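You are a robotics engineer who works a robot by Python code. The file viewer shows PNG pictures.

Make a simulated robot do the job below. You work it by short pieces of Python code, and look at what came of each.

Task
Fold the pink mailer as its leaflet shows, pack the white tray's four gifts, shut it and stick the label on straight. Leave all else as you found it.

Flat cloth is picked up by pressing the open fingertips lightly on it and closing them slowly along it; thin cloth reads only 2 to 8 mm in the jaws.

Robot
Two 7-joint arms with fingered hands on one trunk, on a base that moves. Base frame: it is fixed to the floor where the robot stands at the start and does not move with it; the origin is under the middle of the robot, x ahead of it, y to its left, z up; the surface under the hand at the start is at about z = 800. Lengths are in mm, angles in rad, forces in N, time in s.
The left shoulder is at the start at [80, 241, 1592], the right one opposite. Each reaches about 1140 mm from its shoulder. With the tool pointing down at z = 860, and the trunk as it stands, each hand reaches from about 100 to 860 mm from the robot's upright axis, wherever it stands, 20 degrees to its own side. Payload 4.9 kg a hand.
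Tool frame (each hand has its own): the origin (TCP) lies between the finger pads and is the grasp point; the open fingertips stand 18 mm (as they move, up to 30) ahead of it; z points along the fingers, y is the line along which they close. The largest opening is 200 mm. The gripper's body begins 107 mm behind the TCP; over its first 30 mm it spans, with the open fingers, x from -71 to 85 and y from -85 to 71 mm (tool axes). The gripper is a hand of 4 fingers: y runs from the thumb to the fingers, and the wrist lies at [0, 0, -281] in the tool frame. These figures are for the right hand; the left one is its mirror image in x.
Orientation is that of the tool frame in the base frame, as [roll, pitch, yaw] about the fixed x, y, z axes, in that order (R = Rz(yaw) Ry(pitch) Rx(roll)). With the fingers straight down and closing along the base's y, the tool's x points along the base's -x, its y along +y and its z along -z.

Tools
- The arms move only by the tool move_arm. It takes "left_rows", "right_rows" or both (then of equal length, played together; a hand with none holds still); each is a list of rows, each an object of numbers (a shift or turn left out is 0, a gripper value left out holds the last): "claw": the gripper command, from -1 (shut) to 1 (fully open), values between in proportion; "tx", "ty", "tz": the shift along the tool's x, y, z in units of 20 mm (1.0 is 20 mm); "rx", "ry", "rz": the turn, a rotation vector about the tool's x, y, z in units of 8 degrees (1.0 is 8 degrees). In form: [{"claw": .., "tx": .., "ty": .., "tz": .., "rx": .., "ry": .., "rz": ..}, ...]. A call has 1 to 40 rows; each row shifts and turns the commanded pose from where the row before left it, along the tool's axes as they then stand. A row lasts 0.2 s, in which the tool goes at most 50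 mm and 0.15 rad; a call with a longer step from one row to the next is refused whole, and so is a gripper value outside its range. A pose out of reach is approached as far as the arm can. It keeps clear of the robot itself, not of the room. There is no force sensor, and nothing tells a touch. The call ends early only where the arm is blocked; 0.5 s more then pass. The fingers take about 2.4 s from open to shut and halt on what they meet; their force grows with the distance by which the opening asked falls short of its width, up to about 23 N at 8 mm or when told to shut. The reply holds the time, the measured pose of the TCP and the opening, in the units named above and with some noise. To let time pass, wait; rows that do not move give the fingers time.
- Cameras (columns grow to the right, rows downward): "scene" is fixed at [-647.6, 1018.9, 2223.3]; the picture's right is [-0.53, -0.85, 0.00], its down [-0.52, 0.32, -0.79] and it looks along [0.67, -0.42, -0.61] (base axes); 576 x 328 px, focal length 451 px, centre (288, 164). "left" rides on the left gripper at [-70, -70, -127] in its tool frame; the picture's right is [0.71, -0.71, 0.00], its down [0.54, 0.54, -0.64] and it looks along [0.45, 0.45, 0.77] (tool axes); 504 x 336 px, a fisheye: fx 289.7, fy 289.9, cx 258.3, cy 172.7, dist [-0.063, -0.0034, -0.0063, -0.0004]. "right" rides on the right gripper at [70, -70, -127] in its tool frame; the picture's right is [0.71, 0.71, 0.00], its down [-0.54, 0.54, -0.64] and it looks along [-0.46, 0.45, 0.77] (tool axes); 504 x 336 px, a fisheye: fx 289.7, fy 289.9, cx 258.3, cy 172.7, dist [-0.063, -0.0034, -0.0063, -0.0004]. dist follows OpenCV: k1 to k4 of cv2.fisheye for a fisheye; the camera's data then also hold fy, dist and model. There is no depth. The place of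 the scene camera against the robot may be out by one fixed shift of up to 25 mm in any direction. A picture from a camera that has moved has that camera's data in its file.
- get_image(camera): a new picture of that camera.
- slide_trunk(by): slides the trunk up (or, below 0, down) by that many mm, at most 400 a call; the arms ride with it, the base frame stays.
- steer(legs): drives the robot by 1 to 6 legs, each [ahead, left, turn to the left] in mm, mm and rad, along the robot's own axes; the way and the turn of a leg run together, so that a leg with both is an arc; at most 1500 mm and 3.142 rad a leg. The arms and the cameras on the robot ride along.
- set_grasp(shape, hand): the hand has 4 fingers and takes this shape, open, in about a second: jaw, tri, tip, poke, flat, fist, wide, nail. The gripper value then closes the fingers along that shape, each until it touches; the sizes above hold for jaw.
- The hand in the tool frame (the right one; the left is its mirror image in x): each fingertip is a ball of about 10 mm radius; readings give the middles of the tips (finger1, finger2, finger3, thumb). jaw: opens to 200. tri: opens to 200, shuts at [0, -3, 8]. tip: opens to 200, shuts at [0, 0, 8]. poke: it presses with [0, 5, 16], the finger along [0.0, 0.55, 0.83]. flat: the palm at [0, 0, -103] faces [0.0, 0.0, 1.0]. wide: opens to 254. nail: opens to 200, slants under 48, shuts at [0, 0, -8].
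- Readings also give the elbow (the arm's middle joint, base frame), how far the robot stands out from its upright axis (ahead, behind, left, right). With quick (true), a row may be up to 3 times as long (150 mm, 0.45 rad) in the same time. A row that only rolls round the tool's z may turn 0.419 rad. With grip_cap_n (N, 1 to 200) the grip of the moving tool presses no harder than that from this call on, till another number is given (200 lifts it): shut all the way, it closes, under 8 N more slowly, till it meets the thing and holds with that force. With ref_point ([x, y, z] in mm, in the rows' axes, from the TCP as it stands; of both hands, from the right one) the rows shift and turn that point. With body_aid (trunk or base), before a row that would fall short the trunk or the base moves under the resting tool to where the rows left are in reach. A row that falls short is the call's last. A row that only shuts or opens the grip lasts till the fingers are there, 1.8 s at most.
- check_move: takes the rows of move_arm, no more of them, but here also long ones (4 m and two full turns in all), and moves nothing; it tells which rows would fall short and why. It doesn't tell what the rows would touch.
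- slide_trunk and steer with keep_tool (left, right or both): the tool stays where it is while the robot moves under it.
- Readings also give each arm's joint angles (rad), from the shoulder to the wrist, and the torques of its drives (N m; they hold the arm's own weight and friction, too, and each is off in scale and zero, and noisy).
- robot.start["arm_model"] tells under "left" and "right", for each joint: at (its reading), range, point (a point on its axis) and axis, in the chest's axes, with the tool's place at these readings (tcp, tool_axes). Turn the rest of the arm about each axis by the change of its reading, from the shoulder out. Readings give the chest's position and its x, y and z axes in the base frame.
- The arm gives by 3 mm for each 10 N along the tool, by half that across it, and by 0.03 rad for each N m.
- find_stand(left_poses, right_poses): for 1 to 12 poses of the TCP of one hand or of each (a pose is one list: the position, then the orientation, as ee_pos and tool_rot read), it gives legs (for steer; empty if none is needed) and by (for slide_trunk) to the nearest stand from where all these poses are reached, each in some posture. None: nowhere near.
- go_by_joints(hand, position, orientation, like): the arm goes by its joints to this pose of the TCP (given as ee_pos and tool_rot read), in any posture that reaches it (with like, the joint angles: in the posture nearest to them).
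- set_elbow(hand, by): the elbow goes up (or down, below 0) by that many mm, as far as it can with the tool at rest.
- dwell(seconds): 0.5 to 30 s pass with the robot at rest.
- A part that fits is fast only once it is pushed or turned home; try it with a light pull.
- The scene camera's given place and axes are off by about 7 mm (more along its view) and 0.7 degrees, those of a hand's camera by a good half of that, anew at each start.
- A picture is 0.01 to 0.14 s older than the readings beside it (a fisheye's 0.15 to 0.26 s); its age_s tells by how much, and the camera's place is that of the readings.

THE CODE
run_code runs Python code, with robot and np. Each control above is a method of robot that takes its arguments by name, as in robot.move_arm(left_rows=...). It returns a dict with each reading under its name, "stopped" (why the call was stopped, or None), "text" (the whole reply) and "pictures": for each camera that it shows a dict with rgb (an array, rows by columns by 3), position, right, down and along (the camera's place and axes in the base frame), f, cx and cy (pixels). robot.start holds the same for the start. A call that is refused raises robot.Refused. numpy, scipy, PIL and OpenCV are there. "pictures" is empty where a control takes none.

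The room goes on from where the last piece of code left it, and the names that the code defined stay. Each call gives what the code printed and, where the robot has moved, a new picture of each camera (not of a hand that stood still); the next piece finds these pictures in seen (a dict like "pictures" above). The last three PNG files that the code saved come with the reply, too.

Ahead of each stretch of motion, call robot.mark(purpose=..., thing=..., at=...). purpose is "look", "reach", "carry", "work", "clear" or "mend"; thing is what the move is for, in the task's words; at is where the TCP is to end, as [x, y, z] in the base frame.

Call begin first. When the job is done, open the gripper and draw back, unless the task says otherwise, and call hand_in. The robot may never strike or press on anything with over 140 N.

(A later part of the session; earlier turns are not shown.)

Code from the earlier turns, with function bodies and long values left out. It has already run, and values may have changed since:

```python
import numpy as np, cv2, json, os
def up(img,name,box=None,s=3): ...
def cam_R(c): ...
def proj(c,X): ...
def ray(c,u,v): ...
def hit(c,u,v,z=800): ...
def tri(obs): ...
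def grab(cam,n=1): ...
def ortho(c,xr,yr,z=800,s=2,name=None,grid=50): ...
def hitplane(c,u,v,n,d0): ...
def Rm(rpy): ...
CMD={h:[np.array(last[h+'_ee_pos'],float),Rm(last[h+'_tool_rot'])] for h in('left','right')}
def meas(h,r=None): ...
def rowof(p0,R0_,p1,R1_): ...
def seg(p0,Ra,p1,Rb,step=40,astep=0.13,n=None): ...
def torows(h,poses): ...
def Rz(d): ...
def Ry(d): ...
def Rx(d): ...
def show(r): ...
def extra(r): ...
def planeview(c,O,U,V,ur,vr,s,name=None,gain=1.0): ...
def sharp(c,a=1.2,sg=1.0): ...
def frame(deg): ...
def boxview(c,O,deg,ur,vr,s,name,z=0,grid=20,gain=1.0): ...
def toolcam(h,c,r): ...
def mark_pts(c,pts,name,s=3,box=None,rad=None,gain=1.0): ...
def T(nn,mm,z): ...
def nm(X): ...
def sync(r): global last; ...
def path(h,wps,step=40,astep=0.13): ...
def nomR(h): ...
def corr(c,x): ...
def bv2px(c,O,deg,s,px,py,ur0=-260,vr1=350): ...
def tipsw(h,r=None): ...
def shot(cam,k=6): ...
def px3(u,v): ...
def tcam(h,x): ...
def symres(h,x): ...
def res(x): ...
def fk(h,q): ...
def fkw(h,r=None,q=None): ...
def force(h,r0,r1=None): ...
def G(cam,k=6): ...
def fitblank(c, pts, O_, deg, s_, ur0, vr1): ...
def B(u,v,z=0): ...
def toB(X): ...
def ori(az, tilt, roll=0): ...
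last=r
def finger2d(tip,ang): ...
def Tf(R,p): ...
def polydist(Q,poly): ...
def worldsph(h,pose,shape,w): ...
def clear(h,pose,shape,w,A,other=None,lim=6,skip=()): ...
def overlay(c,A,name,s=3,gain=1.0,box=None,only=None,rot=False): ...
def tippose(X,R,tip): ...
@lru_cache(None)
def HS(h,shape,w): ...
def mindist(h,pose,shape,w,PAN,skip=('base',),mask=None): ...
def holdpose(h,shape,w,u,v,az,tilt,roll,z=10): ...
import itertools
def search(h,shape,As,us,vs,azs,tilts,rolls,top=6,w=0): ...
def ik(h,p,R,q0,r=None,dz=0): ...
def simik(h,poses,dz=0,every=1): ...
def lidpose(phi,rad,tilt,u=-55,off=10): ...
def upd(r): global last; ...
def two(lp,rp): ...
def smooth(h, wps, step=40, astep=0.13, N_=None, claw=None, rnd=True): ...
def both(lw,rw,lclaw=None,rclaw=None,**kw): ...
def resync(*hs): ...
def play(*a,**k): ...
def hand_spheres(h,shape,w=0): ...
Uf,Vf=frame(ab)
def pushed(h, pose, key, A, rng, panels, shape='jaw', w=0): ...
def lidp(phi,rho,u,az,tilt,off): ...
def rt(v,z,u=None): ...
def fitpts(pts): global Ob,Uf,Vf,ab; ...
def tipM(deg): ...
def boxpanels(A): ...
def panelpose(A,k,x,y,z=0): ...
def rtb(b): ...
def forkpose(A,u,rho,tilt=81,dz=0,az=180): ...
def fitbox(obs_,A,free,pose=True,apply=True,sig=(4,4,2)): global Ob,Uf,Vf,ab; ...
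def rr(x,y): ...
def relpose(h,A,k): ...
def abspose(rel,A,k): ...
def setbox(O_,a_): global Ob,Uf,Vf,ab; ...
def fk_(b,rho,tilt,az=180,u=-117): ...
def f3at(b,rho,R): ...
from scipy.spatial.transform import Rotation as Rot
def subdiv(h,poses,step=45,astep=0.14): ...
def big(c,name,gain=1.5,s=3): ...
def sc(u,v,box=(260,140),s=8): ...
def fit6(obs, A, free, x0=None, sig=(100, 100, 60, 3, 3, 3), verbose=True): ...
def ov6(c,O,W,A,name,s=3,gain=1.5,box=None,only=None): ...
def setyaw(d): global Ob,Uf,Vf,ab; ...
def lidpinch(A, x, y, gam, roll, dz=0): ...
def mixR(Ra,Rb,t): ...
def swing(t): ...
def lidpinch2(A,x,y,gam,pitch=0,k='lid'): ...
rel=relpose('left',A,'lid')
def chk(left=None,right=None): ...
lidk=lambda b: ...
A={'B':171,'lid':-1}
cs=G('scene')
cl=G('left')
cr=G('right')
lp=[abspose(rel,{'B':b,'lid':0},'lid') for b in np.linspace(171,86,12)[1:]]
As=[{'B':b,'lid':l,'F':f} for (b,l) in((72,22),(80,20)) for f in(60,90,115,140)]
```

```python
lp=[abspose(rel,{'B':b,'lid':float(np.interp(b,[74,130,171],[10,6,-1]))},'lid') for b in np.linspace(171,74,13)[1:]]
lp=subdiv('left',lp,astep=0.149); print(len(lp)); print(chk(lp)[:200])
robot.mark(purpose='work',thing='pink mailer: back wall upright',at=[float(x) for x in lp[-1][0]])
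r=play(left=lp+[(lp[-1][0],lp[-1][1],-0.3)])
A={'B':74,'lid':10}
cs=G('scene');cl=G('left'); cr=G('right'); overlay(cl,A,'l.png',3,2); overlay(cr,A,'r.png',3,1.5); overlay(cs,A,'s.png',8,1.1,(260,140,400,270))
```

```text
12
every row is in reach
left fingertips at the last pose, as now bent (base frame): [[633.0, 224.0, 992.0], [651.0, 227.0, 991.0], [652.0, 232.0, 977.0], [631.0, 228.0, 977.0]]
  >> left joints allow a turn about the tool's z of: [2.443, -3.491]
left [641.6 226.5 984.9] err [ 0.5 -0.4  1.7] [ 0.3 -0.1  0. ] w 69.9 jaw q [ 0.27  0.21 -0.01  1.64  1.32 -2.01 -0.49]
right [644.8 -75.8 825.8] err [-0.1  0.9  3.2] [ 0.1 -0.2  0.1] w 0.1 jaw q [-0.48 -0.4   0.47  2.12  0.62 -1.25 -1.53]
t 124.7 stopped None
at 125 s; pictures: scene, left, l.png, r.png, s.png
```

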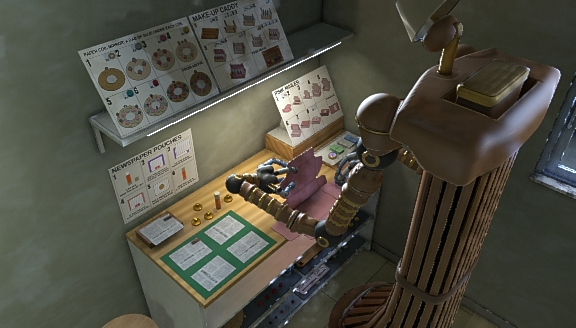

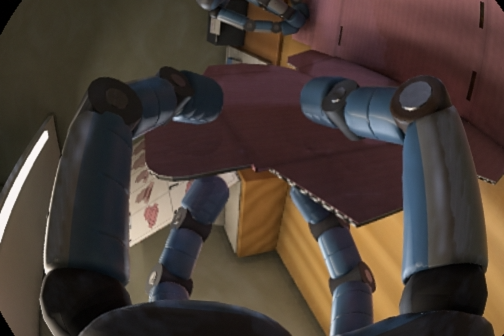

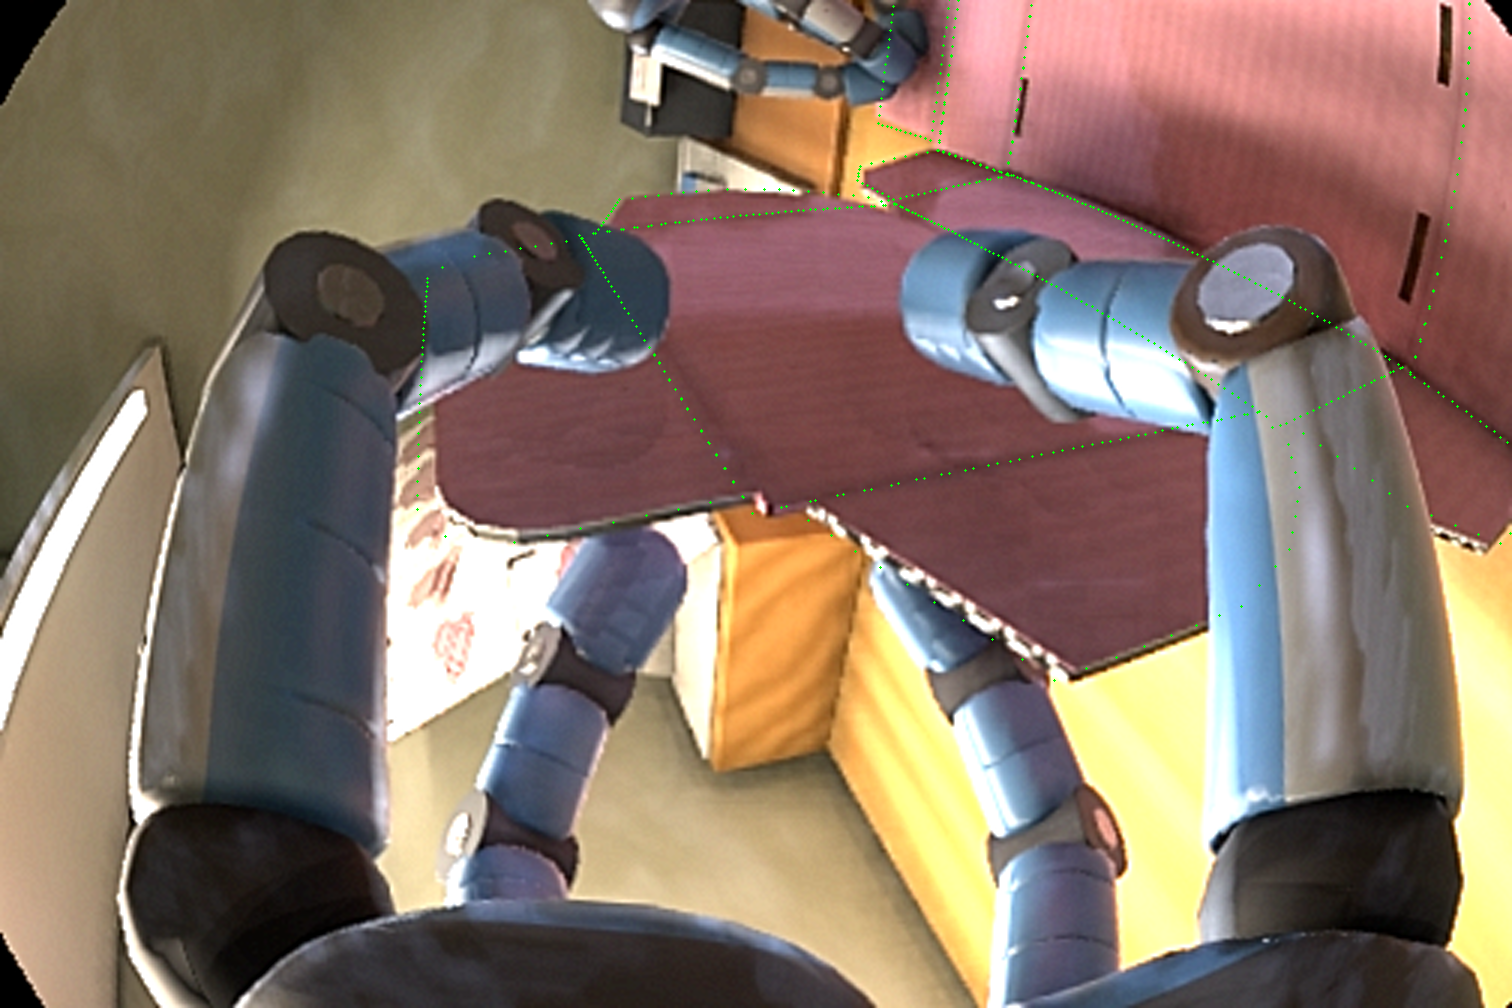

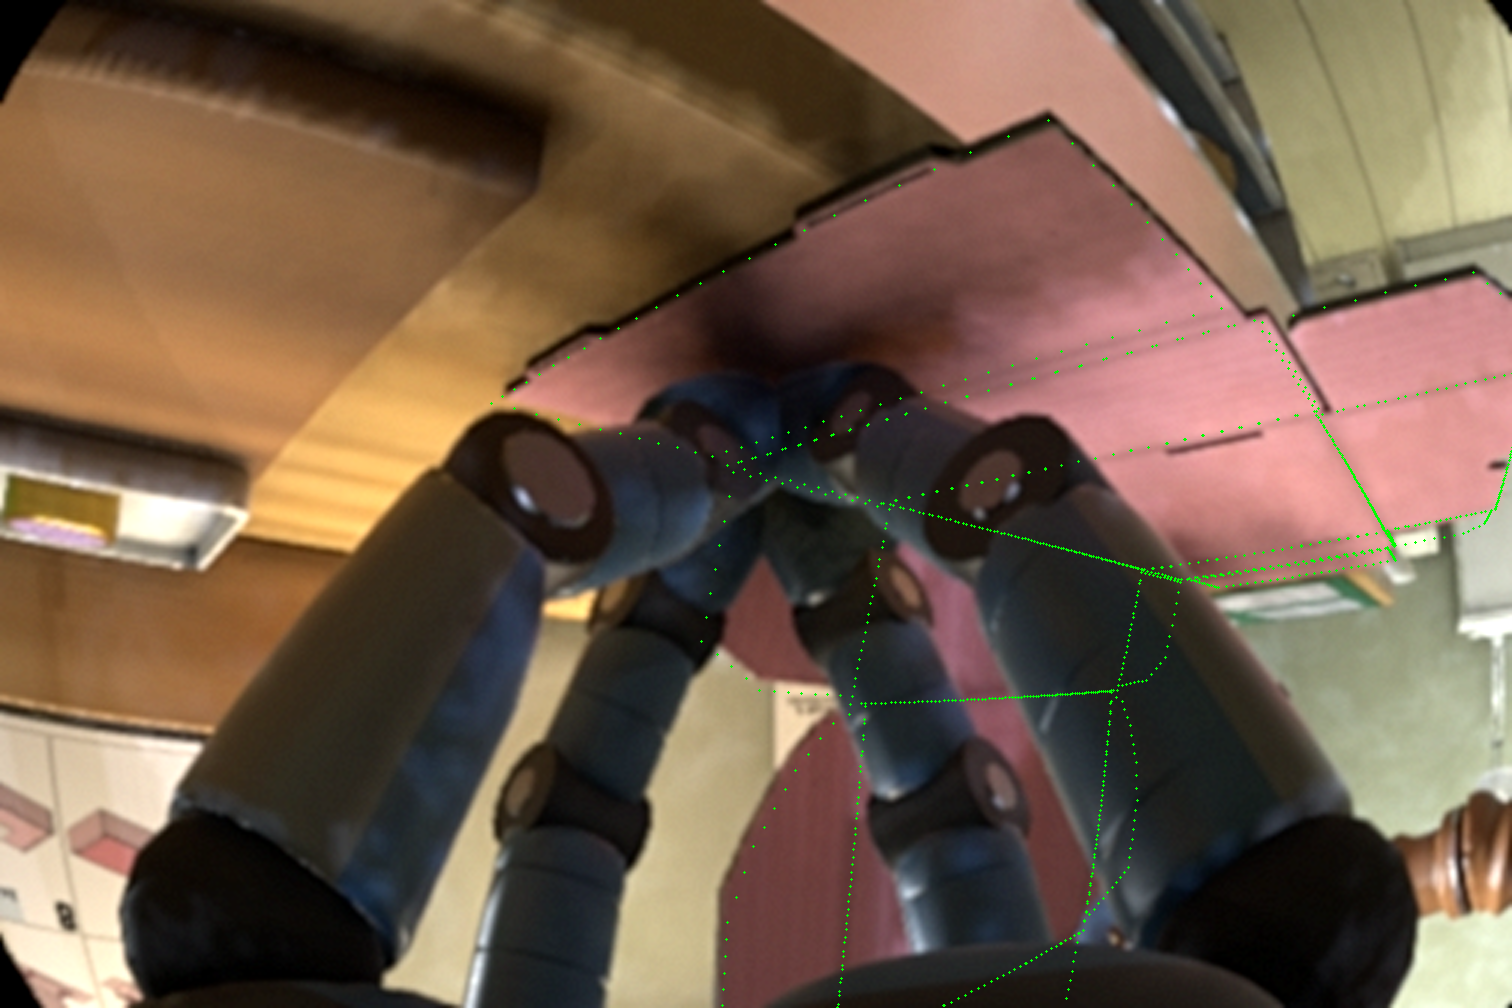

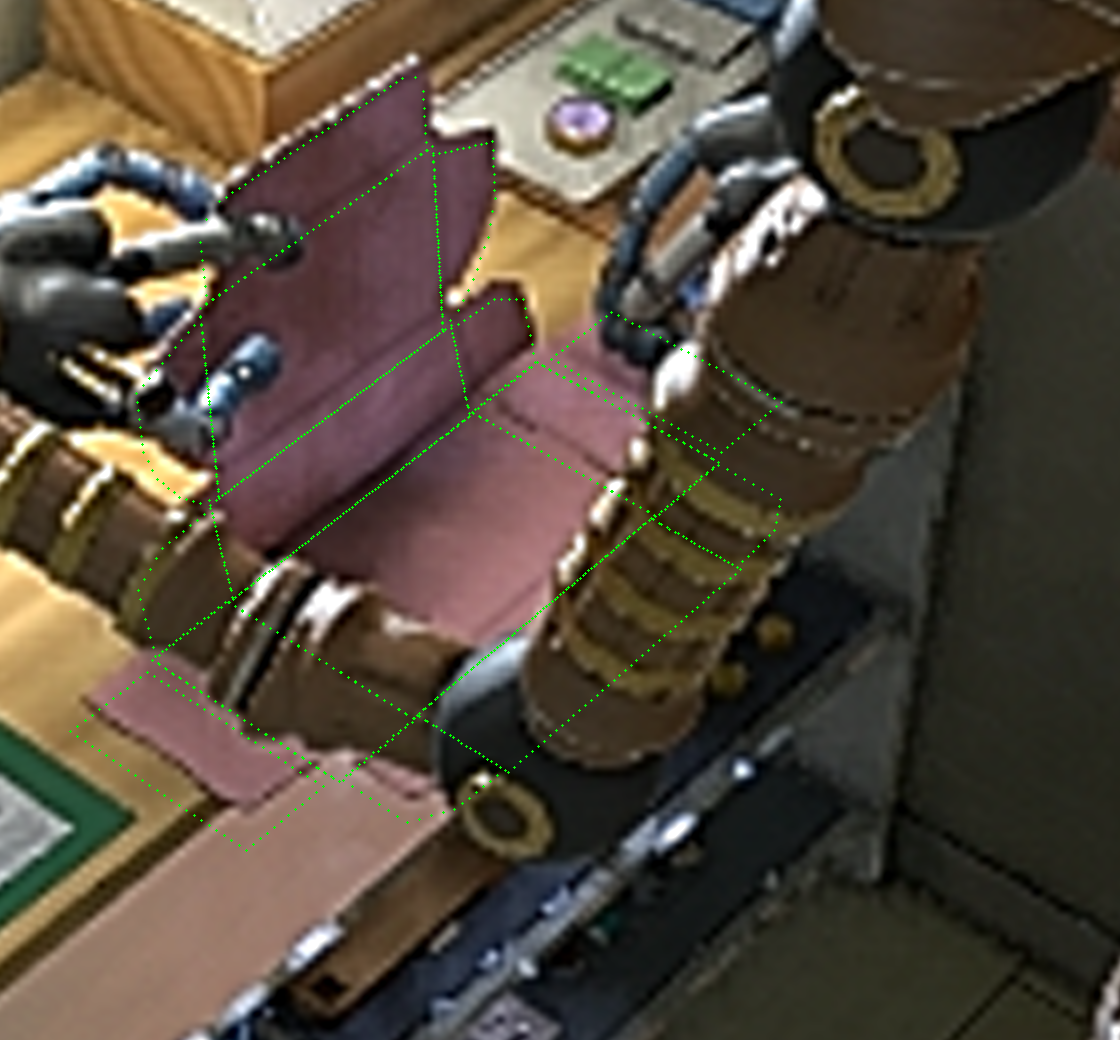

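```python
obs=[(cl,('lid',-98.5,130),(763,506)),(cl,('dL',105,53),(1070,674)),(cl,('dR',-105,53),(624,201)),(cl,('base',-102.4,21.5),(1423,214)),(cl,('base',-102.4,49),(1405,302)),(cl,('base',-102.4,-21.5),(1444,85)),(cl,('base',102.4,49),(1017,135)),(cl,('base',102.4,21.5),(1024,80)),(cl,('eBR',-1.5,64),(935,152)),(cl,('eBR',-46,64),(866,172)),
(cr,('iR',64,61),(1049,124)),(cr,('oR',68,62.5),(1267,316)),(cr,('base',102.4,-49),(1262,434)),(cr,('base',102.4,-21.5),(1168,453)),(cr,('base',109.5,-67.5),(1327,409)),(cr,('dR',-65,53),(722,890))]
A=fitbox(obs,{'B':72,'lid':12},['B','lid'],sig=(20,20,10)); A0=dict(A)
def hsearch(h,As,grid,panels=None,top=8,shape='jaw',w=0,z=10):
    PAN=[{k:v for k,v in boxpanels(A_).items() if (panels is None or k in panels)} for A_ in As]
    PAN0=[boxpanels(As[0])]
    P,names=HS(h,shape,w); mask=np.array([not(k.endswith('tip') or k.endswith('d')) for k in names]); out=[]
    for x in itertools.product(*grid):
        hp=holdpose(h,shape,w,*x,z=z)
        out.append((round(float(mindist(h,hp,shape,w,PAN,skip=()))),round(float(mindist(h,hp,shape,w,PAN0,skip=('F','eFL','eFR'),mask=mask))),x))
    out.sort(key=lambda o:-min(o[0],o[1]+8)); [print('   ',o) for o in out[:top]]
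As=[{**A0,'F':f} for f in(60,90,105,115,125,140)]
hsearch('right',As,[[60,80,90],[20,28,36],[-20,-10,0,10],[30,40,50],[45]],panels=('F','eFR'),top=12)
```

```text
d [ 0.9 -0.9 -0.3] {'B': 63.5, 'lid': 25.3} res [1.1, -0.3, -0.8, 0.6, 1.3, -0.5, 1.2, 0.1, 0.6, -0.4, 0.6, -0.8, 1.7, -0.1, 2.4, -0.8, 0.8, -2.7, -1.7, 2.6, 1.3, -1.4, -0.9, 0.1, -0.9, -0.8, -1.2, -0.7, -2.0, 0.2, -2.1, 5.4]
[579.3 -35.9 803. ] 15.8
    (15, 3, (80, 36, 0, 50, 45))
    (17, 3, (90, 36, 0, 50, 45))
    (10, 2, (80, 36, -10, 30, 45))
    (10, 5, (90, 20, 10, 50, 45))
    (10, 2, (90, 36, -10, 30, 45))
    (9, 5, (90, 28, 0, 50, 45))
    (17, 1, (90, 28, 10, 50, 45))
    (10, 0, (80, 28, 0, 30, 45))
    (8, 0, (80, 28, 0, 40, 45))
    (11, 0, (90, 28, 0, 30, 45))
    (8, 3, (90, 28, 0, 40, 45))
    (7, 0, (60, 28, 0, 30, 45))
at 125 s; pictures: none, as the robot has not moved
```

```python
hpR=holdpose('right','jaw',0,85,30,0,47,45)
def lowtips(h,w,R):
    P,names=HS(h,'jaw',w); ti=[i for i,k in enumerate(names) if k.endswith('tip')]
    Z=(P[ti,:3]@R.T)[:,2]; return [t for t,zz in zip(ti,Z) if zz<Z.min()+0.5]
def scoop(F,uc,rho,az,tilt,roll,w,gap=0):
    R=ori(az,tilt,roll); P,names=HS('left','jaw',w); low=lowtips('left',w,R)
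    X,Rp=panelpose({'F':F},'F',-uc,rho,-12-gap)
    Q=P[low,:3]@R.T; i=np.argmax(Q@Rp[:,2]); c=Q.mean(0); c=c+Rp[:,2]*((Q[i]-c)@Rp[:,2])
    return X-c,R
Fs=[0,20,40,60,80,100,120,138]
PANS={f:boxpanels({**A0,'F':f}) for f in Fs}
YR,rR,nR=worldsph('right',hpR,'jaw',0)
res=[]
for az,tilt,roll,w,uc in itertools.product([-90,-105,-120,-140],[50,60,70],[0,45,90,135,180,225,270,315],[60,90],[-70,-45]):
    if roll%90==45 and az<-106: continue
    P,names=HS('left','jaw',w); R=ori(az,tilt,roll); low=lowtips('left',w,R); lf=set(names[i][:2] for i in low)
    mask=np.array([not(k[:2] in lf and (k.endswith('tip') or k.endswith('d'))) for k in names]); m1=np.array([not(k[:2] in lf and k.endswith('tip')) for k in names])
    c=1e9;ch=1e9;cd=1e9
    for f in Fs:
        ps=scoop(f,uc,float(np.interp(f,[0,60],[52,46])),az,tilt,roll,w)
        c=min(c,mindist('left',ps,'jaw',w,[PANS[f]],skip=(),mask=mask)); cd=min(cd,mindist('left',ps,'jaw',w,[PANS[f]],skip=(),mask=m1))
        X=ps[0]+P[:,:3]@R.T; ch=min(ch,(np.linalg.norm(X[:,None]-YR[None],axis=-1)-P[:,3][:,None]-rR[None]).min())
    res.append((round(c),round(cd),round(ch),round(np.degrees(Rot.from_matrix(CMD['left'][1].T@R).magnitude())),(az,tilt,roll,w,uc)))
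ok=[x for x in res if x[0]>8 and x[1]>-4 and x[2]>20]
ok.sort(key=lambda x:x[3]); [print(x) for x in ok[:25]];
```

```text
(9, 1, 90, 91, (-90, 70, 0, 90, -70))
(9, 1, 69, 91, (-90, 70, 0, 90, -45))
(9, 1, 90, 114, (-90, 70, 90, 90, -70))
(9, 1, 69, 114, (-90, 70, 90, 90, -45))
(9, 1, 90, 127, (-90, 70, 270, 90, -70))
(9, 1, 69, 127, (-90, 70, 270, 90, -45))
(9, 1, 90, 172, (-90, 70, 180, 90, -70))
(9, 1, 69, 172, (-90, 70, 180, 90, -45))
at 125 s; pictures: none, as the robot has not moved
```

```python
res.sort(key=lambda x:-x[0]); [print(x) for x in res[:40:2]]
for x in [(-90,55,45,70),(-120,55,0,80),(-90,60,45,90)]:
    print(x)
    for f in Fs: print('  ',f,clear('left',scoop(f,-55,float(np.interp(f,[0,60],[52,46])),*x),'jaw',x[3],{**A0,'F':f},lim=9))
```

```text
(9, 1, 90, 91, (-90, 70, 0, 90, -70))
(9, 1, 90, 114, (-90, 70, 90, 90, -70))
(9, 1, 90, 172, (-90, 70, 180, 90, -70))
(9, 1, 90, 127, (-90, 70, 270, 90, -70))
(8, 1, 100, 91, (-90, 70, 0, 60, -70))
(8, 1, 100, 114, (-90, 70, 90, 60, -70))
(8, 1, 100, 172, (-90, 70, 180, 60, -70))
(8, 1, 100, 127, (-90, 70, 270, 60, -70))
(8, 1, 97, 80, (-105, 70, 0, 90, -70))
(8, 1, 97, 100, (-105, 70, 90, 90, -70))
(8, 1, 97, 164, (-105, 70, 180, 90, -70))
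(8, 1, 97, 127, (-105, 70, 270, 90, -70))
(8, 1, 112, 69, (-120, 70, 0, 60, -70))
(8, 1, 112, 87, (-120, 70, 90, 60, -70))
(8, 1, 112, 156, (-120, 70, 180, 60, -70))
(8, 1, 112, 128, (-120, 70, 270, 60, -70))
(7, 0, 97, 87, (-90, 60, 0, 60, -70))
(7, 0, 97, 117, (-90, 60, 90, 60, -70))
(7, 0, 97, 179, (-90, 60, 180, 60, -70))
(7, 0, 97, 120, (-90, 60, 270, 60, -70))
(-90, 55, 45, 70)
   0 [('F', 'thd', -3), ('F', 'f3d', -3), ('F', 'thtip', 0), ('F', 'f3tip', 0), ('F', 'thm', 1), ('F', 'f3m', 1), ('eFL', 'f3d', 4), ('eFL', 'f3m', 6)]
   20 [('F', 'thtip', 0), ('F', 'thd', 0), ('F', 'f3tip', 0), ('F', 'f3d', 0), ('F', 'thm', 6), ('F', 'f3m', 6), ('eFL', 'f3d', 7), ('eFL', 'f3m', 9)]
   40 [('F', 'f3tip', 0), ('F', 'thtip', 0), ('F', 'thd', 2), ('F', 'f3d', 2)]
   60 [('F', 'f3tip', 0), ('F', 'thtip', 0), ('F', 'thd', 4), ('F', 'f3d', 4)]
   80 [('F', 'f3tip', 0), ('F', 'thtip', 0), ('F', 'thd', 5), ('F', 'f3d', 5)]
   100 [('F', 'f3tip', 0), ('F', 'thtip', 0), ('F', 'thd', 5), ('F', 'f3d', 5)]
   120 [('F', 'f3tip', 0), ('F', 'thtip', 0), ('F', 'thd', 5), ('F', 'f3d', 5)]
   138 [('F', 'f3tip', 0), ('F', 'thtip', 0), ('F', 'thd', 4), ('F', 'f3d', 4)]
(-120, 55, 0, 80)
   0 [('F', 'thd', -1), ('F', 'thtip', 0), ('F', 'thm', 3)]
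   20 [('F', 'thtip', 0), ('F', 'thd', 1), ('F', 'thm', 7)]
   40 [('F', 'thtip', 0), ('F', 'thd', 3)]
   60 [('F', 'thtip', 0), ('F', 'thd', 4)]
   80 [('F', 'thtip', 0), ('F', 'thd', 5)]
   100 [('F', 'thtip', 0), ('F', 'thd', 5)]
   120 [('F', 'thtip', 0), ('F', 'thd', 4)]
   138 [('F', 'thtip', 0), ('F', 'thd', 3)]
(-90, 60, 45, 90)
   0 [('F', 'thd', -3), ('F', 'f3d', -3), ('F', 'thtip', 0), ('F', 'f3tip', 0), ('eFL', 'f3d', 0), ('F', 'thm', 2), ('F', 'f3m', 2), ('eFL', 'f3tip', 5), ('eFL', 'f3m', 5)]
   20 [('F', 'thtip', 0), ('F', 'f3tip', 0), ('F', 'thd', 1), ('F', 'f3d', 1), ('eFL', 'f3d', 3), ('eFL', 'f3tip', 5), ('F', 'thm', 7), ('F', 'f3m', 7), ('eFL', 'f3m', 8)]
   40 [('F', 'f3tip', 0), ('F', 'thtip', 0), ('F', 'thd', 3), ('F', 'f3d', 3), ('eFL', 'f3tip', 5), ('eFL', 'f3d', 6)]
   60 [('F', 'f3tip', 0), ('F', 'thtip', 0), ('F', 'thd', 4), ('F', 'f3d', 4), ('eFL', 'f3tip', 5), ('eFL', 'f3d', 7)]
   80 [('F', 'f3tip', 0), ('F', 'thtip', 0), ('F', 'thd', 5), ('F', 'f3d', 5), ('eFL', 'f3tip', 5), ('eFL', 'f3d', 8)]
   100 [('F', 'f3tip', 0), ('F', 'thtip', 0), ('F', 'thd', 5), ('F', 'f3d', 5), ('eFL', 'f3tip', 5), ('eFL', 'f3d', 8)]
   120 [('F', 'f3tip', 0), ('F', 'thtip', 0), ('F', 'thd', 5), ('F', 'f3d', 5), ('eFL', 'f3tip', 5), ('eFL', 'f3d', 7)]
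   138 [('F', 'f3tip', 0), ('F', 'thtip', 0), ('F', 'thd', 4), ('F', 'f3d', 4), ('eFL', 'f3tip', 5), ('eFL', 'f3d', 6)]
at 125 s; pictures: none, as the robot has not moved
```

```python
SC=(-120,57,0,60); uc=-30
pL,RL=CMD['left']; pR,RR=CMD['right']
pre=scoop(0,uc,88,*SC,gap=5)
wp=[(pL-RL[:,2]*45,RL),(pL-RL[:,2]*80-Vf*45-[0,0,10],mixR(RL,pre[1],.15)),(B(-120,-95,110),mixR(RL,pre[1],.7)),(pre[0]+[0,0,22]-Vf*6-Uf*10,mixR(RL,pre[1],.97)),pre]
lp=smooth('left',wp,step=38,astep=0.13,claw=-0.4)
hp0=holdpose('right','jaw',0,85,30,0,47,45,z=14); hp1=holdpose('right','jaw',0,85,30,0,47,45,z=7.6)
rp=[(pR,RR)]*2+smooth('right',[(pR+[0,0,14]-Uf*8,mixR(RR,hp0[1],.08)),(holdpose('right','jaw',0,125,12,-8,45,45,z=32)),hp0],step=22,astep=0.11)+seg(*hp0,*hp1,n=2)
print(len(lp),len(rp))
for i,q in enumerate(lp): 
    c=clear('left',q[:2],'jaw',65,A0,lim=10)
    if c: print('L',i,c)
for i,q in enumerate(rp): 
    c=clear('right',q[:2],'jaw',0,A0,lim=5,skip=('base','iR','oR','sR','table'))
    if c: print('R',i,c)
arc=[scoop(0,uc,70,*SC,gap=5),scoop(0,uc,54,*SC,gap=4)]+[scoop(f,uc,float(np.interp(f,[0,60],[53,47])),*SC) for f in(12,30,50,70,90,108,124,136)]
N_=max(len(lp),len(rp)); lpp=lp+[lp[-1][:2]]*(N_-len(lp))+arc; rpp=rp+[rp[-1][:2]]*(len(lpp)-len(rp))
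print(chk(lpp,rpp)[:400]); simik('left',lpp,every=4)
print(clear('left',arc[-1],'jaw',60,{**A0,'F':136},other=('right',hp1,'jaw',0),lim=30)[:8])
```

```text
12 13
L 1 [('dL', 'f3tip', 7)]
L 11 [('F', 'f3tip', 7), ('F', 'f3d', 9)]
left hand would fall short: row 8, 9, 10, 11, 12 (row 8: joint 1, 3 at its end (1 is at the shoulder); short by 19.0 mm and 0.07 rad; another posture of the arm reaches the last pose; with body_aid the robot looks for a place from which the rows are in reach)
left fingertips at the last pose, as now bent (base frame): [[532.0, 84.0, 879.0], [566.0, 121.0, 916.0], [553.0, 170.0, 879.0], [519.0, 133
0 [ 0.52  0.25 -0.25  1.61  1.4  -2.01 -0.47] 4.1 0.8 elbow [ 319.  246. 1015.] wrist [ 713.  353. 1092.]
4 [ 0.78 -0.18 -0.23  2.17  1.1  -2.01 -0.7 ] 3.7 0.7 elbow [161. 146. 990.] wrist [ 493.  356. 1122.]
8 [ 0.8  -0.83 -0.15  2.38  0.85 -1.49 -1.31] 0.0 0.0 elbow [ -25.  -41. 1106.] wrist [ 294.  219. 1058.]
12 [ 0.83 -1.08 -0.22  2.19  0.94 -0.99 -1.75] 0.0 0.0 elbow [ -68. -101. 1192.] wrist [226. 100. 980.]
16 [ 0.88 -1.06 -0.3   2.26  0.81 -1.03 -1.64] 0.0 0.0 elbow [ -47. -112. 1184.] wrist [ 265.  101. 1011.]
20 [ 0.96 -1.01 -0.43  2.31  0.66 -1.1  -1.51] 0.0 0.0 elbow [ -11. -121. 1166.] wrist [ 317.  102. 1045.]
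22 [ 0.99 -0.96 -0.47  2.28  0.63 -1.11 -1.49] 0.0 0.0 elbow [   7. -119. 1152.] wrist [ 339.  102. 1038.]
[('F', 'thtip', 0), ('F', 'thd', 3), ('F', 'thm', 13), ('F', 'f3tip', 24), ('F', 'f1tip', 25), ('F', 'f3d', 25), ('base', 'thm', 29), ('base', 'thd', 29)]
at 125 s; pictures: scene
```

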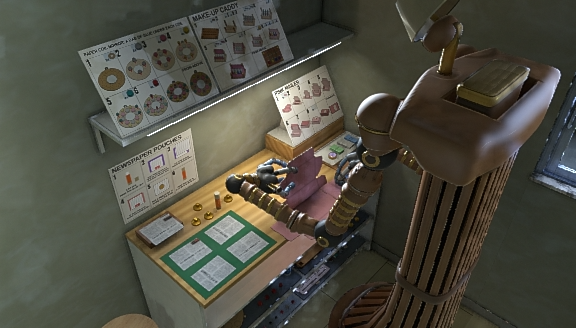

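```python
def mkscoop(SC,uc):
    pre=scoop(0,uc,88,*SC,gap=5)
    wp=[(pL-RL[:,2]*45,RL),(pL-RL[:,2]*80-Vf*45-[0,0,10],mixR(RL,pre[1],.15)),(B(-120,-85,110),mixR(RL,pre[1],.7)),(pre[0]+[0,0,22]-Vf*6-Uf*6,mixR(RL,pre[1],.97)),pre]
    lp=smooth('left',wp,step=38,astep=0.13,claw=SC[3]/100-1)
    arc=[scoop(0,uc,70,*SC,gap=5),scoop(0,uc,54,*SC,gap=4)]+[scoop(f,uc,float(np.interp(f,[0,60],[53,47])),*SC) for f in(12,30,50,70,90,108,124,136)]
    return lp,arc
for SC in [(-135,57,0,60),(-150,57,0,60),(-150,65,0,60),(-160,60,0,60)]:
    lp,arc=mkscoop(SC,-30); print(SC,len(lp),chk(lp+arc)[:150])
    print([ (f,[c for c in clear('left',scoop(f,-30,float(np.interp(f,[0,60],[53,47])),*SC),'jaw',60,{**A0,'F':f},lim=6) if c[1] not in('thtip',)]) for f in (0,30,60,90,136)])
    simik('left',lp+arc,every=11)
```

```text
(-135, 57, 0, 60) 12 left hand would fall short: row 9, 10, 11, 12 (row 9: joint 1, 3 at its end (1 is at the shoulder); short by 39.0 mm and 0.07 rad; another posture of 
[(0, [('F', 'thd', -1), ('F', 'thm', 1)]), (30, [('F', 'thd', 2)]), (60, [('F', 'thd', 3)]), (90, [('F', 'thd', 4)]), (136, [('F', 'thd', 2)])]
0 [ 0.52  0.25 -0.25  1.61  1.4  -2.01 -0.47] 4.1 0.8 elbow [ 319.  246. 1015.] wrist [ 713.  353. 1092.]
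11 [ 0.76 -0.95 -0.2   2.2   0.89 -1.23 -1.73] 0.0 0.0 elbow [ -60.  -59. 1145.] wrist [260. 146. 980.]
21 [ 0.86 -0.77 -0.44  2.26  0.68 -1.32 -1.44] 0.0 0.0 elbow [  10.  -45. 1089.] wrist [ 374.  148. 1038.]
(-150, 57, 0, 60) 12 left hand would fall short: row 9, 10, 11, 12 (row 9: joint 1, 3 at its end (1 is at the shoulder); short by 7.0 mm and 0.017 rad; another posture of 
[(0, [('F', 'thm', -1), ('F', 'thd', -1)]), (30, [('F', 'thd', 1), ('F', 'thm', 5)]), (60, [('F', 'thd', 2)]), (90, [('F', 'thd', 2)]), (136, [('F', 'thd', 1)])]
0 [ 0.52  0.25 -0.25  1.61  1.4  -2.01 -0.47] 4.1 0.8 elbow [ 319.  246. 1015.] wrist [ 713.  354. 1092.]
11 [ 0.53 -0.79 -0.15  2.17  0.91 -1.36 -1.64] 0.0 0.0 elbow [ -64.   32. 1093.] wrist [305. 182. 980.]
21 [ 0.56 -0.54 -0.31  2.2   0.81 -1.44 -1.35] 0.0 0.0 elbow [  21.   65. 1034.] wrist [ 419.  184. 1038.]
(-150, 65, 0, 60) 12 left hand would fall short: row 9, 10, 11, 12 (row 9: joint 1, 3 at its end (1 is at the shoulder); short by 19.0 mm and 0.035 rad; another posture of
[(0, [('F', 'thd', 0), ('F', 'thm', 2)]), (30, [('F', 'thd', 2)]), (60, [('F', 'thd', 3)]), (90, [('F', 'thd', 2)]), (136, [('F', 'thd', 1), ('F', 'thm', 4)])]
0 [ 0.52  0.25 -0.25  1.61  1.4  -2.01 -0.47] 4.1 0.8 elbow [ 319.  246. 1015.] wrist [ 713.  353. 1092.]
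11 [ 0.65 -0.78 -0.11  2.09  1.06 -1.47 -1.8 ] 0.0 0.0 elbow [ -43.    6. 1090.] wrist [293. 203. 947.]
21 [ 0.68 -0.57 -0.3   2.14  0.97 -1.48 -1.51] 0.0 0.0 elbow [  27.   40. 1040.] wrist [ 406.  205. 1005.]
(-160, 60, 0, 60) 12 left hand would fall short: row 10, 11, 12 (row 10: joint 1, 3 at its end (1 is at the shoulder); short by 26.0 mm and 0.035 rad; another posture of t
[(0, [('F', 'thm', -1), ('F', 'thd', 0), ('F', 'thp', 2), ('eFL', 'thp', 5)]), (30, [('F', 'thd', 1), ('F', 'thm', 4)]), (60, [('F', 'thd', 1)]), (90, [('F', 'thd', 1)]), (136, [('F', 'thd', 0), ('F', 'thm', 3)])]
0 [ 0.53  0.26 -0.25  1.61  1.4  -2.01 -0.47] 4.1 0.8 elbow [ 319.  246. 1015.] wrist [ 713.  354. 1092.]
11 [ 0.42 -0.68 -0.09  2.11  1.   -1.48 -1.68] 0.0 0.0 elbow [ -45.   76. 1064.] wrist [337. 208. 968.]
21 [ 0.43 -0.44 -0.21  2.12  0.95 -1.54 -1.41] 0.0 0.0 elbow [  48.  109. 1015.] wrist [ 450.  210. 1026.]
at 125 s; pictures: scene
```

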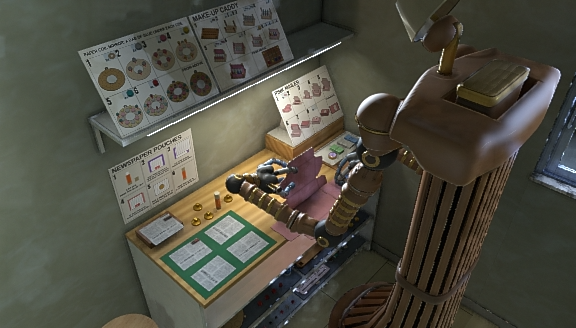

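```python
SC=(-145,60,0,60); uc=-30
pre=scoop(0,uc,88,*SC,gap=5)
wp=[(pL-RL[:,2]*42,mixR(RL,pre[1],.04)),(pL-RL[:,2]*72-Vf*45-[0,0,12],mixR(RL,pre[1],.3)),(B(-135,-60,125),mixR(RL,pre[1],.75))]
lp=smooth('left',wp,step=26,astep=0.1,claw=-0.4)
print(len(lp),len(rp))
for i,q in enumerate(lp): 
    c=clear('left',q[:2],'jaw',65,A0,lim=10)
    if c: print('L',i,c)
print(chk(lp+[lp[-1]]*(len(rp)-len(lp)),rp)[:200])
robot.mark(purpose='reach',thing='pink mailer: hold the base, reach the front wall',at=[float(x) for x in rp[-1][0]])
r0=last
r=play(left=lp,right=rp)
print(nm(r['left_elbow']),toB(tipsw('right')).round(1))
cs=G('scene');cl=G('left'); cr=G('right'); overlay(cl,A0,'l.png',3,1.5); overlay(cr,A0,'r.png',3,1.5)
```

```text
10 13
L 2 [('dL', 'f3tip', 9)]
L 3 [('dL', 'f3tip', -3), ('dL', 'f3d', 3)]
L 4 [('dL', 'f3tip', 10)]
every row is in reach
left fingertips at the last pose, as now bent (base frame): [[450.0, 192.0, 935.0], [502.0, 213.0, 962.0], [509.0, 254.0, 916.0], [458.0, 233.0, 889.0]]
right fingertips at the l
  >> left joints allow a turn about the tool's z of: [2.269, -4.887]
  >> right joints allow a turn about the tool's z of: [5.236, -0.698]
left [474.2 228.1 929.6] err [-0.1 -0.7  1.6] [-0.   0.2 -0. ] w 61.3 jaw q [ 1.63  1.27 -2.48  2.24  1.63 -0.21 -0.77]
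right [622.8  39.1 823.3] err [1.1 0.6 0. ] [-0.  -0.1  0.1] w 0.1 jaw q [-0.65 -0.07  0.67  1.8   0.88 -1.71 -2.26]
t 133.1 stopped None
[ 187.1  597.7 1274.4] [[84.5 22.9  9.7]
 [75.6 24.3 18.9]
 [75.5 39.6 20.6]
 [84.4 36.1 10.9]]
at 133 s; pictures: scene, right, left, l.png, r.png
```

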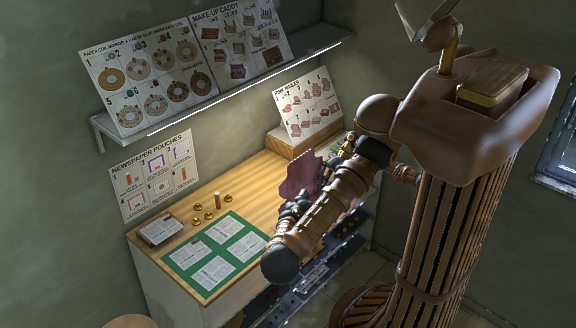

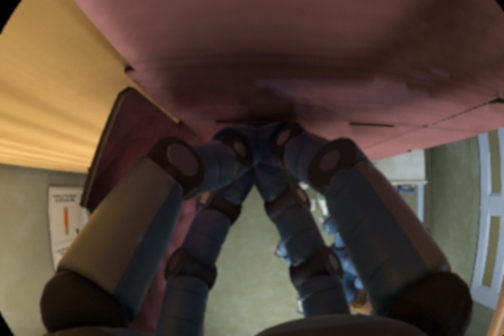

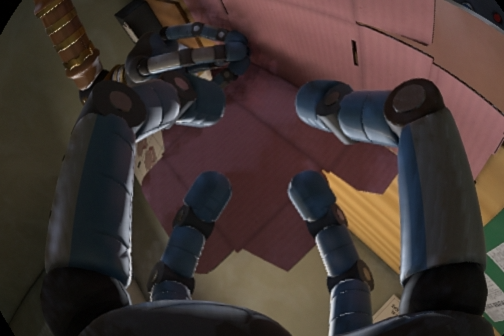

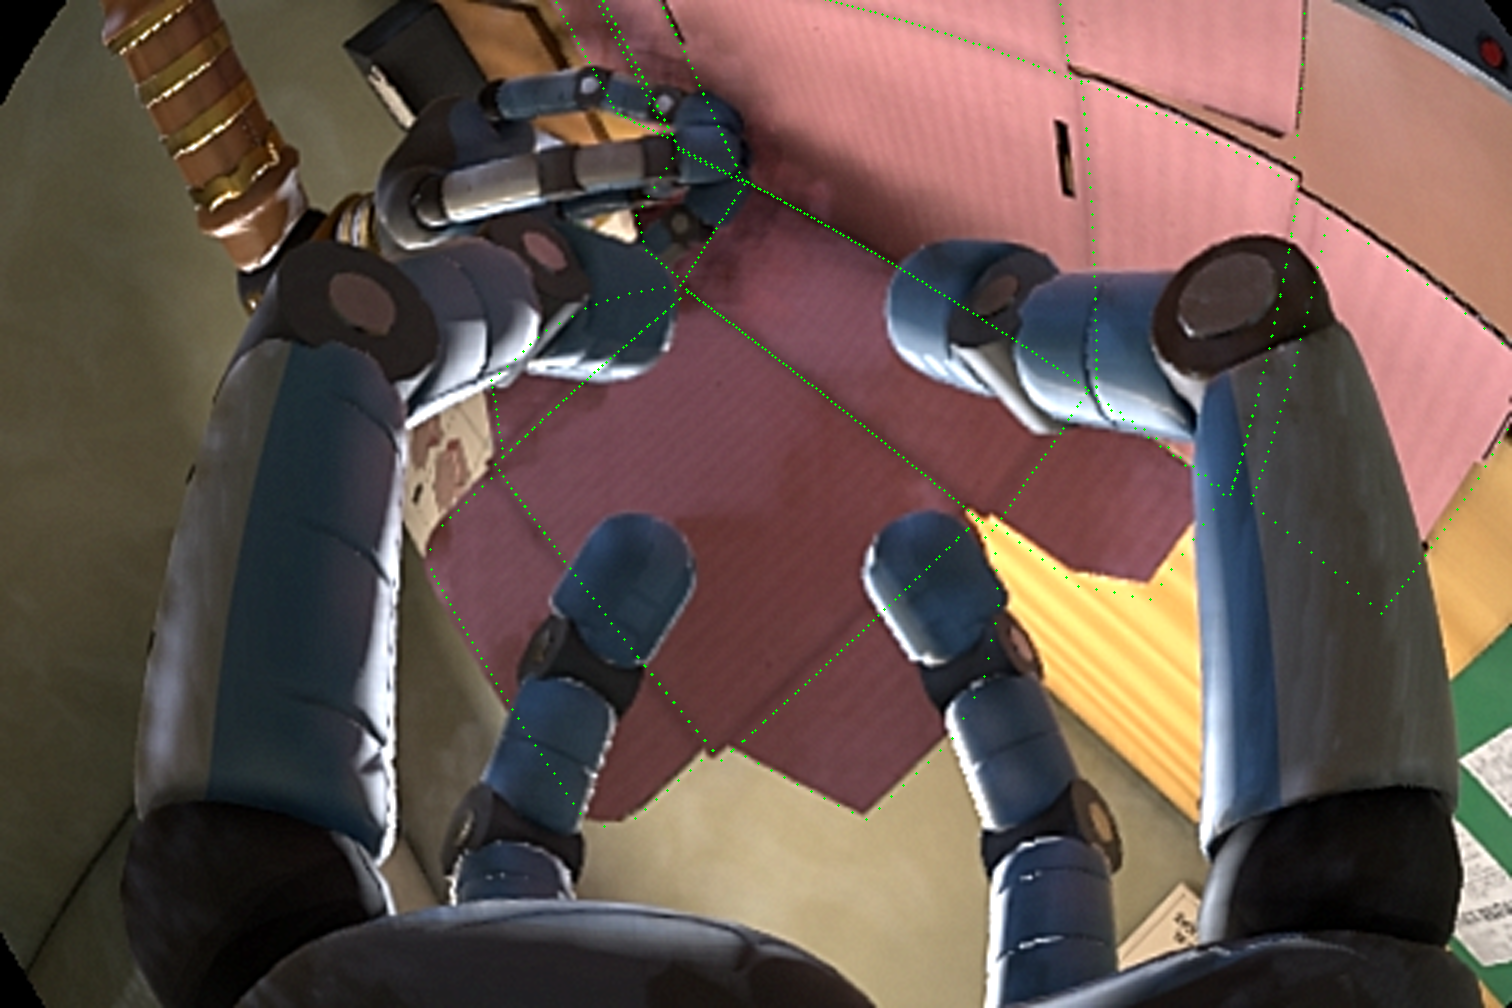

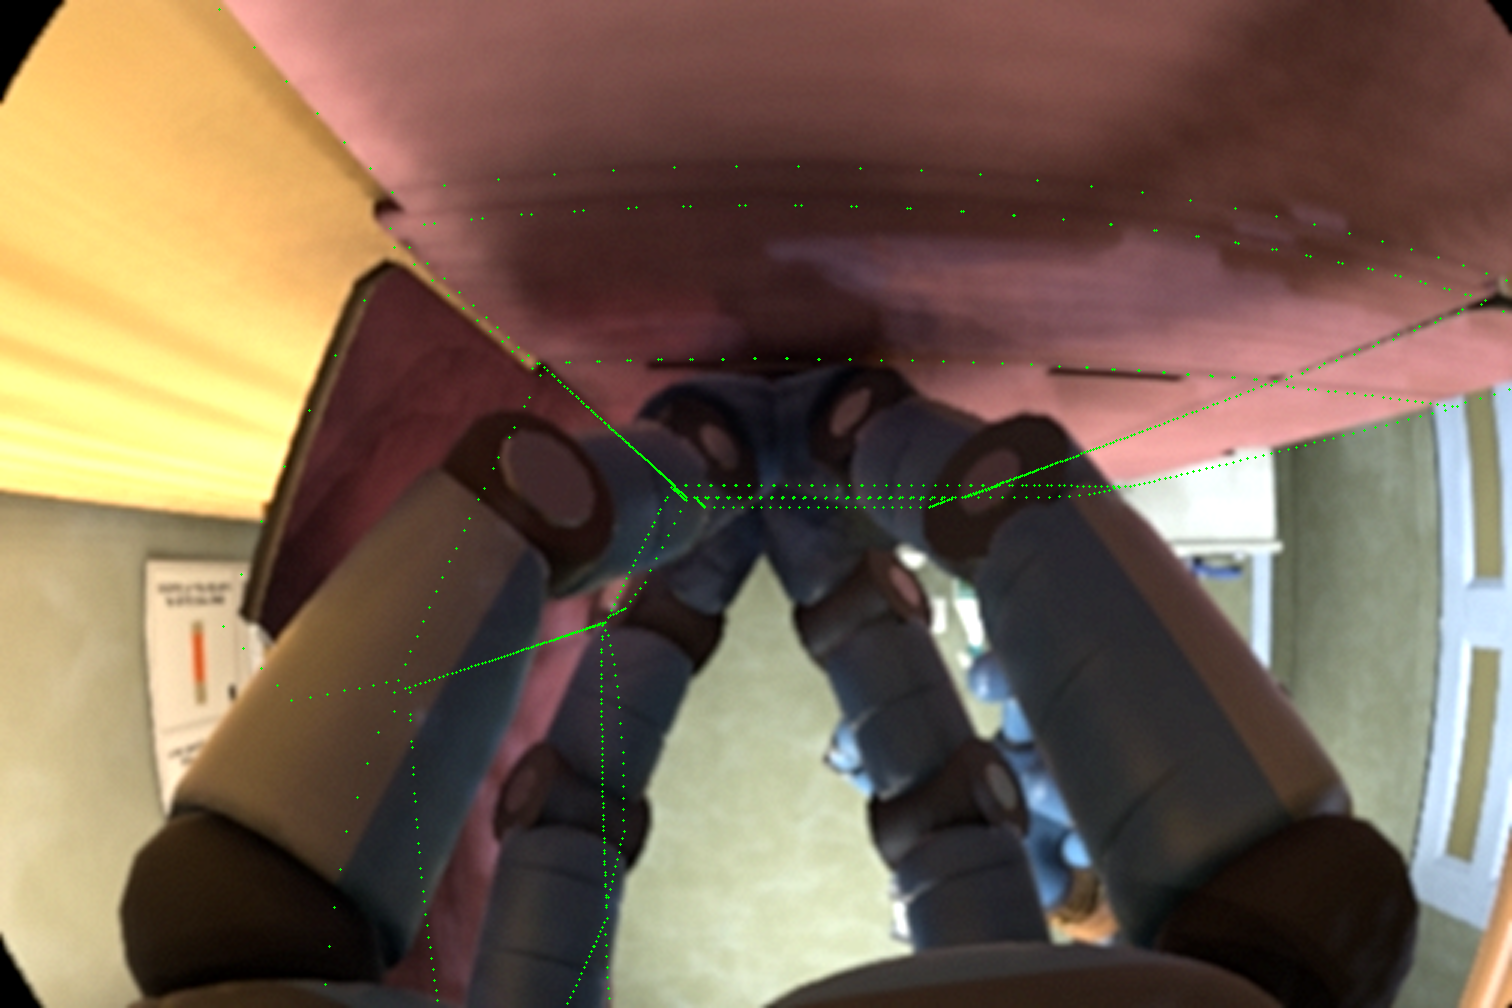

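```python
pL,RL=CMD['left']; pR,RR=CMD['right']
lp=smooth('left',[(pre[0]+[0,0,26]-Vf*5-Uf*10,mixR(RL,pre[1],.95)),scoop(0,uc,86,*SC,gap=8),scoop(0,uc,68,*SC,gap=8),scoop(0,uc,53,*SC,gap=6)],step=24,astep=0.12)
arc=[scoop(f,uc,float(np.interp(f,[0,60],[52,47])),*SC) for f in(10,25,42,60,78,95,110,123,133)]
for i,q in enumerate(lp): 
    c=clear('left',q[:2],'jaw',60,A0,lim=5)
    if c: print('L',i,c)
print(len(lp),chk(lp+arc)[:200])
```

```text
L 8 [('F', 'f3tip', 5)]
10 left hand would fall short: row 2, 3, 4, 5, 6, 7, 8 (row 2: joint 1, 3 at its end (1 is at the shoulder); short by 9.0 mm and 0.017 rad; another posture of the arm reaches the last pose; with body_aid
at 133 s; pictures: scene
```

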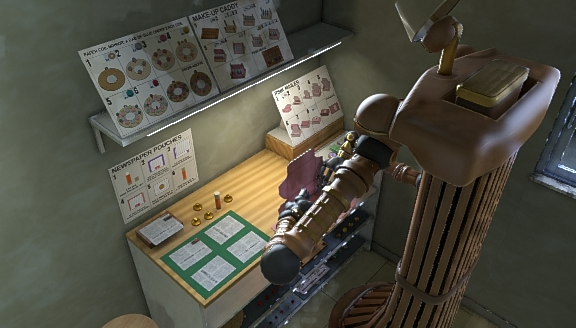

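```python
hd=np.array([np.cos(.254),np.sin(.254),0]); hl=np.array([-np.sin(.254),np.cos(.254),0])
def simshift(h,poses,back,left=0,dz=0,every=4):
    q=last[h+'_joint angles']; d=hd*back-hl*left
    for t in np.linspace(0,1,6)[1:]: q,e,ea,pts=ik(h,CMD[h][0]+d*t,CMD[h][1],q,dz=dz*t)
    print('  start',q.round(2),round(e,1))
    for i,ps in enumerate(poses):
        q,e,ea,pts=ik(h,ps[0]+d,ps[1],q,dz=dz)
        if i%every==0 or i==len(poses)-1: print('  ',i,q.round(2),round(e,1),round(ea,1),'elbow',nm(pts[3]-d).round())
for back in (0,80,140):
    print(back); simshift('left',lp+arc,back,every=6); simshift('right',[],back)
```

```text
0
  start [ 1.64  1.27 -2.48  2.23  1.64 -0.22 -0.78] 0.0
   0 [ 1.73  1.2  -2.53  2.28  1.29 -0.26 -0.55] 0.0 0.0 elbow [ 143.  584. 1241.]
   6 [ 1.87  1.05 -2.57  2.32 -0.2  -0.26  0.47] 209.0 19.2 elbow [  98.  542. 1183.]
   12 [ 1.75  0.98 -2.57  2.27 -0.15 -0.32  0.52] 135.2 12.0 elbow [ 143.  532. 1159.]
   18 [ 1.55  0.97 -2.57  2.21 -0.03 -0.35  0.57] 3.8 0.3 elbow [ 215.  530. 1155.]
  start [-0.65 -0.07  0.67  1.8   0.88 -1.71 -2.25] 0.0
80
  start [ 1.52  1.2  -2.32  2.1   1.74 -0.3  -0.79] 0.0
   0 [ 1.48  1.25 -2.41  2.17  1.39 -0.15 -0.45] 0.0 0.0 elbow [ 171.  591. 1265.]
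   6 [ 1.84  0.9  -2.57  2.18  0.44 -0.31 -0.08] 84.4 7.2 elbow [  38.  504. 1129.]
   12 [ 1.65  0.88 -2.56  2.14  0.3  -0.33  0.16] 0.0 0.0 elbow [ 100.  504. 1124.]
   18 [ 1.47  0.89 -2.37  2.09  0.42 -0.35  0.19] 0.0 0.0 elbow [ 166.  507. 1133.]
  start [-0.58  0.16  0.72  1.6   0.73 -1.79 -2.37] 0.0
140
  start [ 1.44  1.16 -2.2   1.99  1.82 -0.37 -0.81] 0.0
   0 [ 1.39  1.22 -2.3   2.06  1.65 -0.19 -0.64] 0.0 0.0 elbow [ 150.  580. 1258.]
   6 [ 1.8   0.8  -2.54  2.09  0.72 -0.39 -0.33] 0.0 0.0 elbow [1.000e+00 4.760e+02 1.099e+03]
   12 [ 1.7   0.73 -2.41  2.05  0.75 -0.45 -0.32] 0.0 0.0 elbow [  35.  460. 1083.]
   18 [ 1.53  0.71 -2.19  1.98  0.86 -0.51 -0.35] 0.0 0.0 elbow [  89.  452. 1080.]
  start [-0.5   0.32  0.73  1.42  0.61 -1.81 -2.46] 0.0
at 133 s; pictures: none, as the robot has not moved
```

```python
robot.mark(purpose='reach',thing='pink mailer: front wall (step back for elbow room)',at=[float(x) for x in CMD['left'][0]])
r=robot.steer(legs=[[-150,0,0]],keep_tool='both'); print(r['text'])
```

```text
time: 136.6
left_ee_pos: [476.0, 226.8, 929.3]
left_tool_rot: [2.124, 0.216, 0.808]
left_grip_width: 61.3
left_shape: jaw
left_fingertips: [[-40.0, -1.3, 7.9], [0.5, 39.8, 7.2], [40.3, -0.2, 8.0], [-0.3, -39.4, 8.0]]
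left_joint angles: [1.424, 1.154, -2.185, 1.979, 1.813, -0.379, -0.803]
left_joint torques: [0.32, 20.45, 11.64, 9.4, 0.69, 1.06, 0.14]
left_elbow: [-19.2, 582.4, 1230.8]
right_ee_pos: [624.0, 36.9, 823.6]
right_tool_rot: [2.492, 0.543, -2.268]
right_grip_width: 0.1
right_shape: jaw
right_fingertips: [[8.4, 2.2, 9.8], [-1.9, 9.7, 9.7], [-12.1, 0.2, 8.9], [0.3, -7.3, 8.4]]
right_joint angles: [-0.473, 0.346, 0.714, 1.384, 0.595, -1.805, -2.475]
right_joint torques: [0.54, 21.15, 1.31, 14.25, 0.96, 0.14, -0.47]
right_elbow: [262.3, -181.2, 1025.8]
trunk travel left (down, up): [-453.0, 387.0]
robot x, y, heading: [-32.1, -68.0, 0.254]
stands out: [732.0, 300.0, 721.0, 344.0]
chest position: [-24.5, -65.7, 1435.0]
chest axes: [[0.9681, 0.2504, -0.003], [-0.2504, 0.9681, -0.0016], [0.0025, 0.0023, 1.0]]
at 137 s; pictures: scene
```

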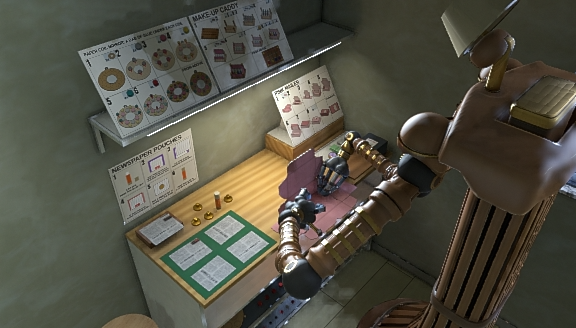

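```python
upd(r); print([ (meas(h)[0]-CMD[h][0]).round(1) for h in('left','right')])
cs=G('scene');cl=G('left'); cr=G('right'); overlay(cl,A0,'l.png',3,1.5); overlay(cr,A0,'r.png',3,1.5); up(cs['rgb'],'s.png',(240,100,420,270),6)
resync('left','right')
print(chk(lp+arc)[:200])
```

```text
[array([ 1.7, -2. ,  1.3]), array([ 2.3, -1.6,  0.3])]
every row is in reach
left fingertips at the last pose, as now bent (base frame): [[508.0, 88.0, 880.0], [549.0, 107.0, 914.0], [559.0, 150.0, 880.0], [518.0, 132.0, 845.0]]
at 137 s; pictures: scene, l.png, r.png, s.png
```

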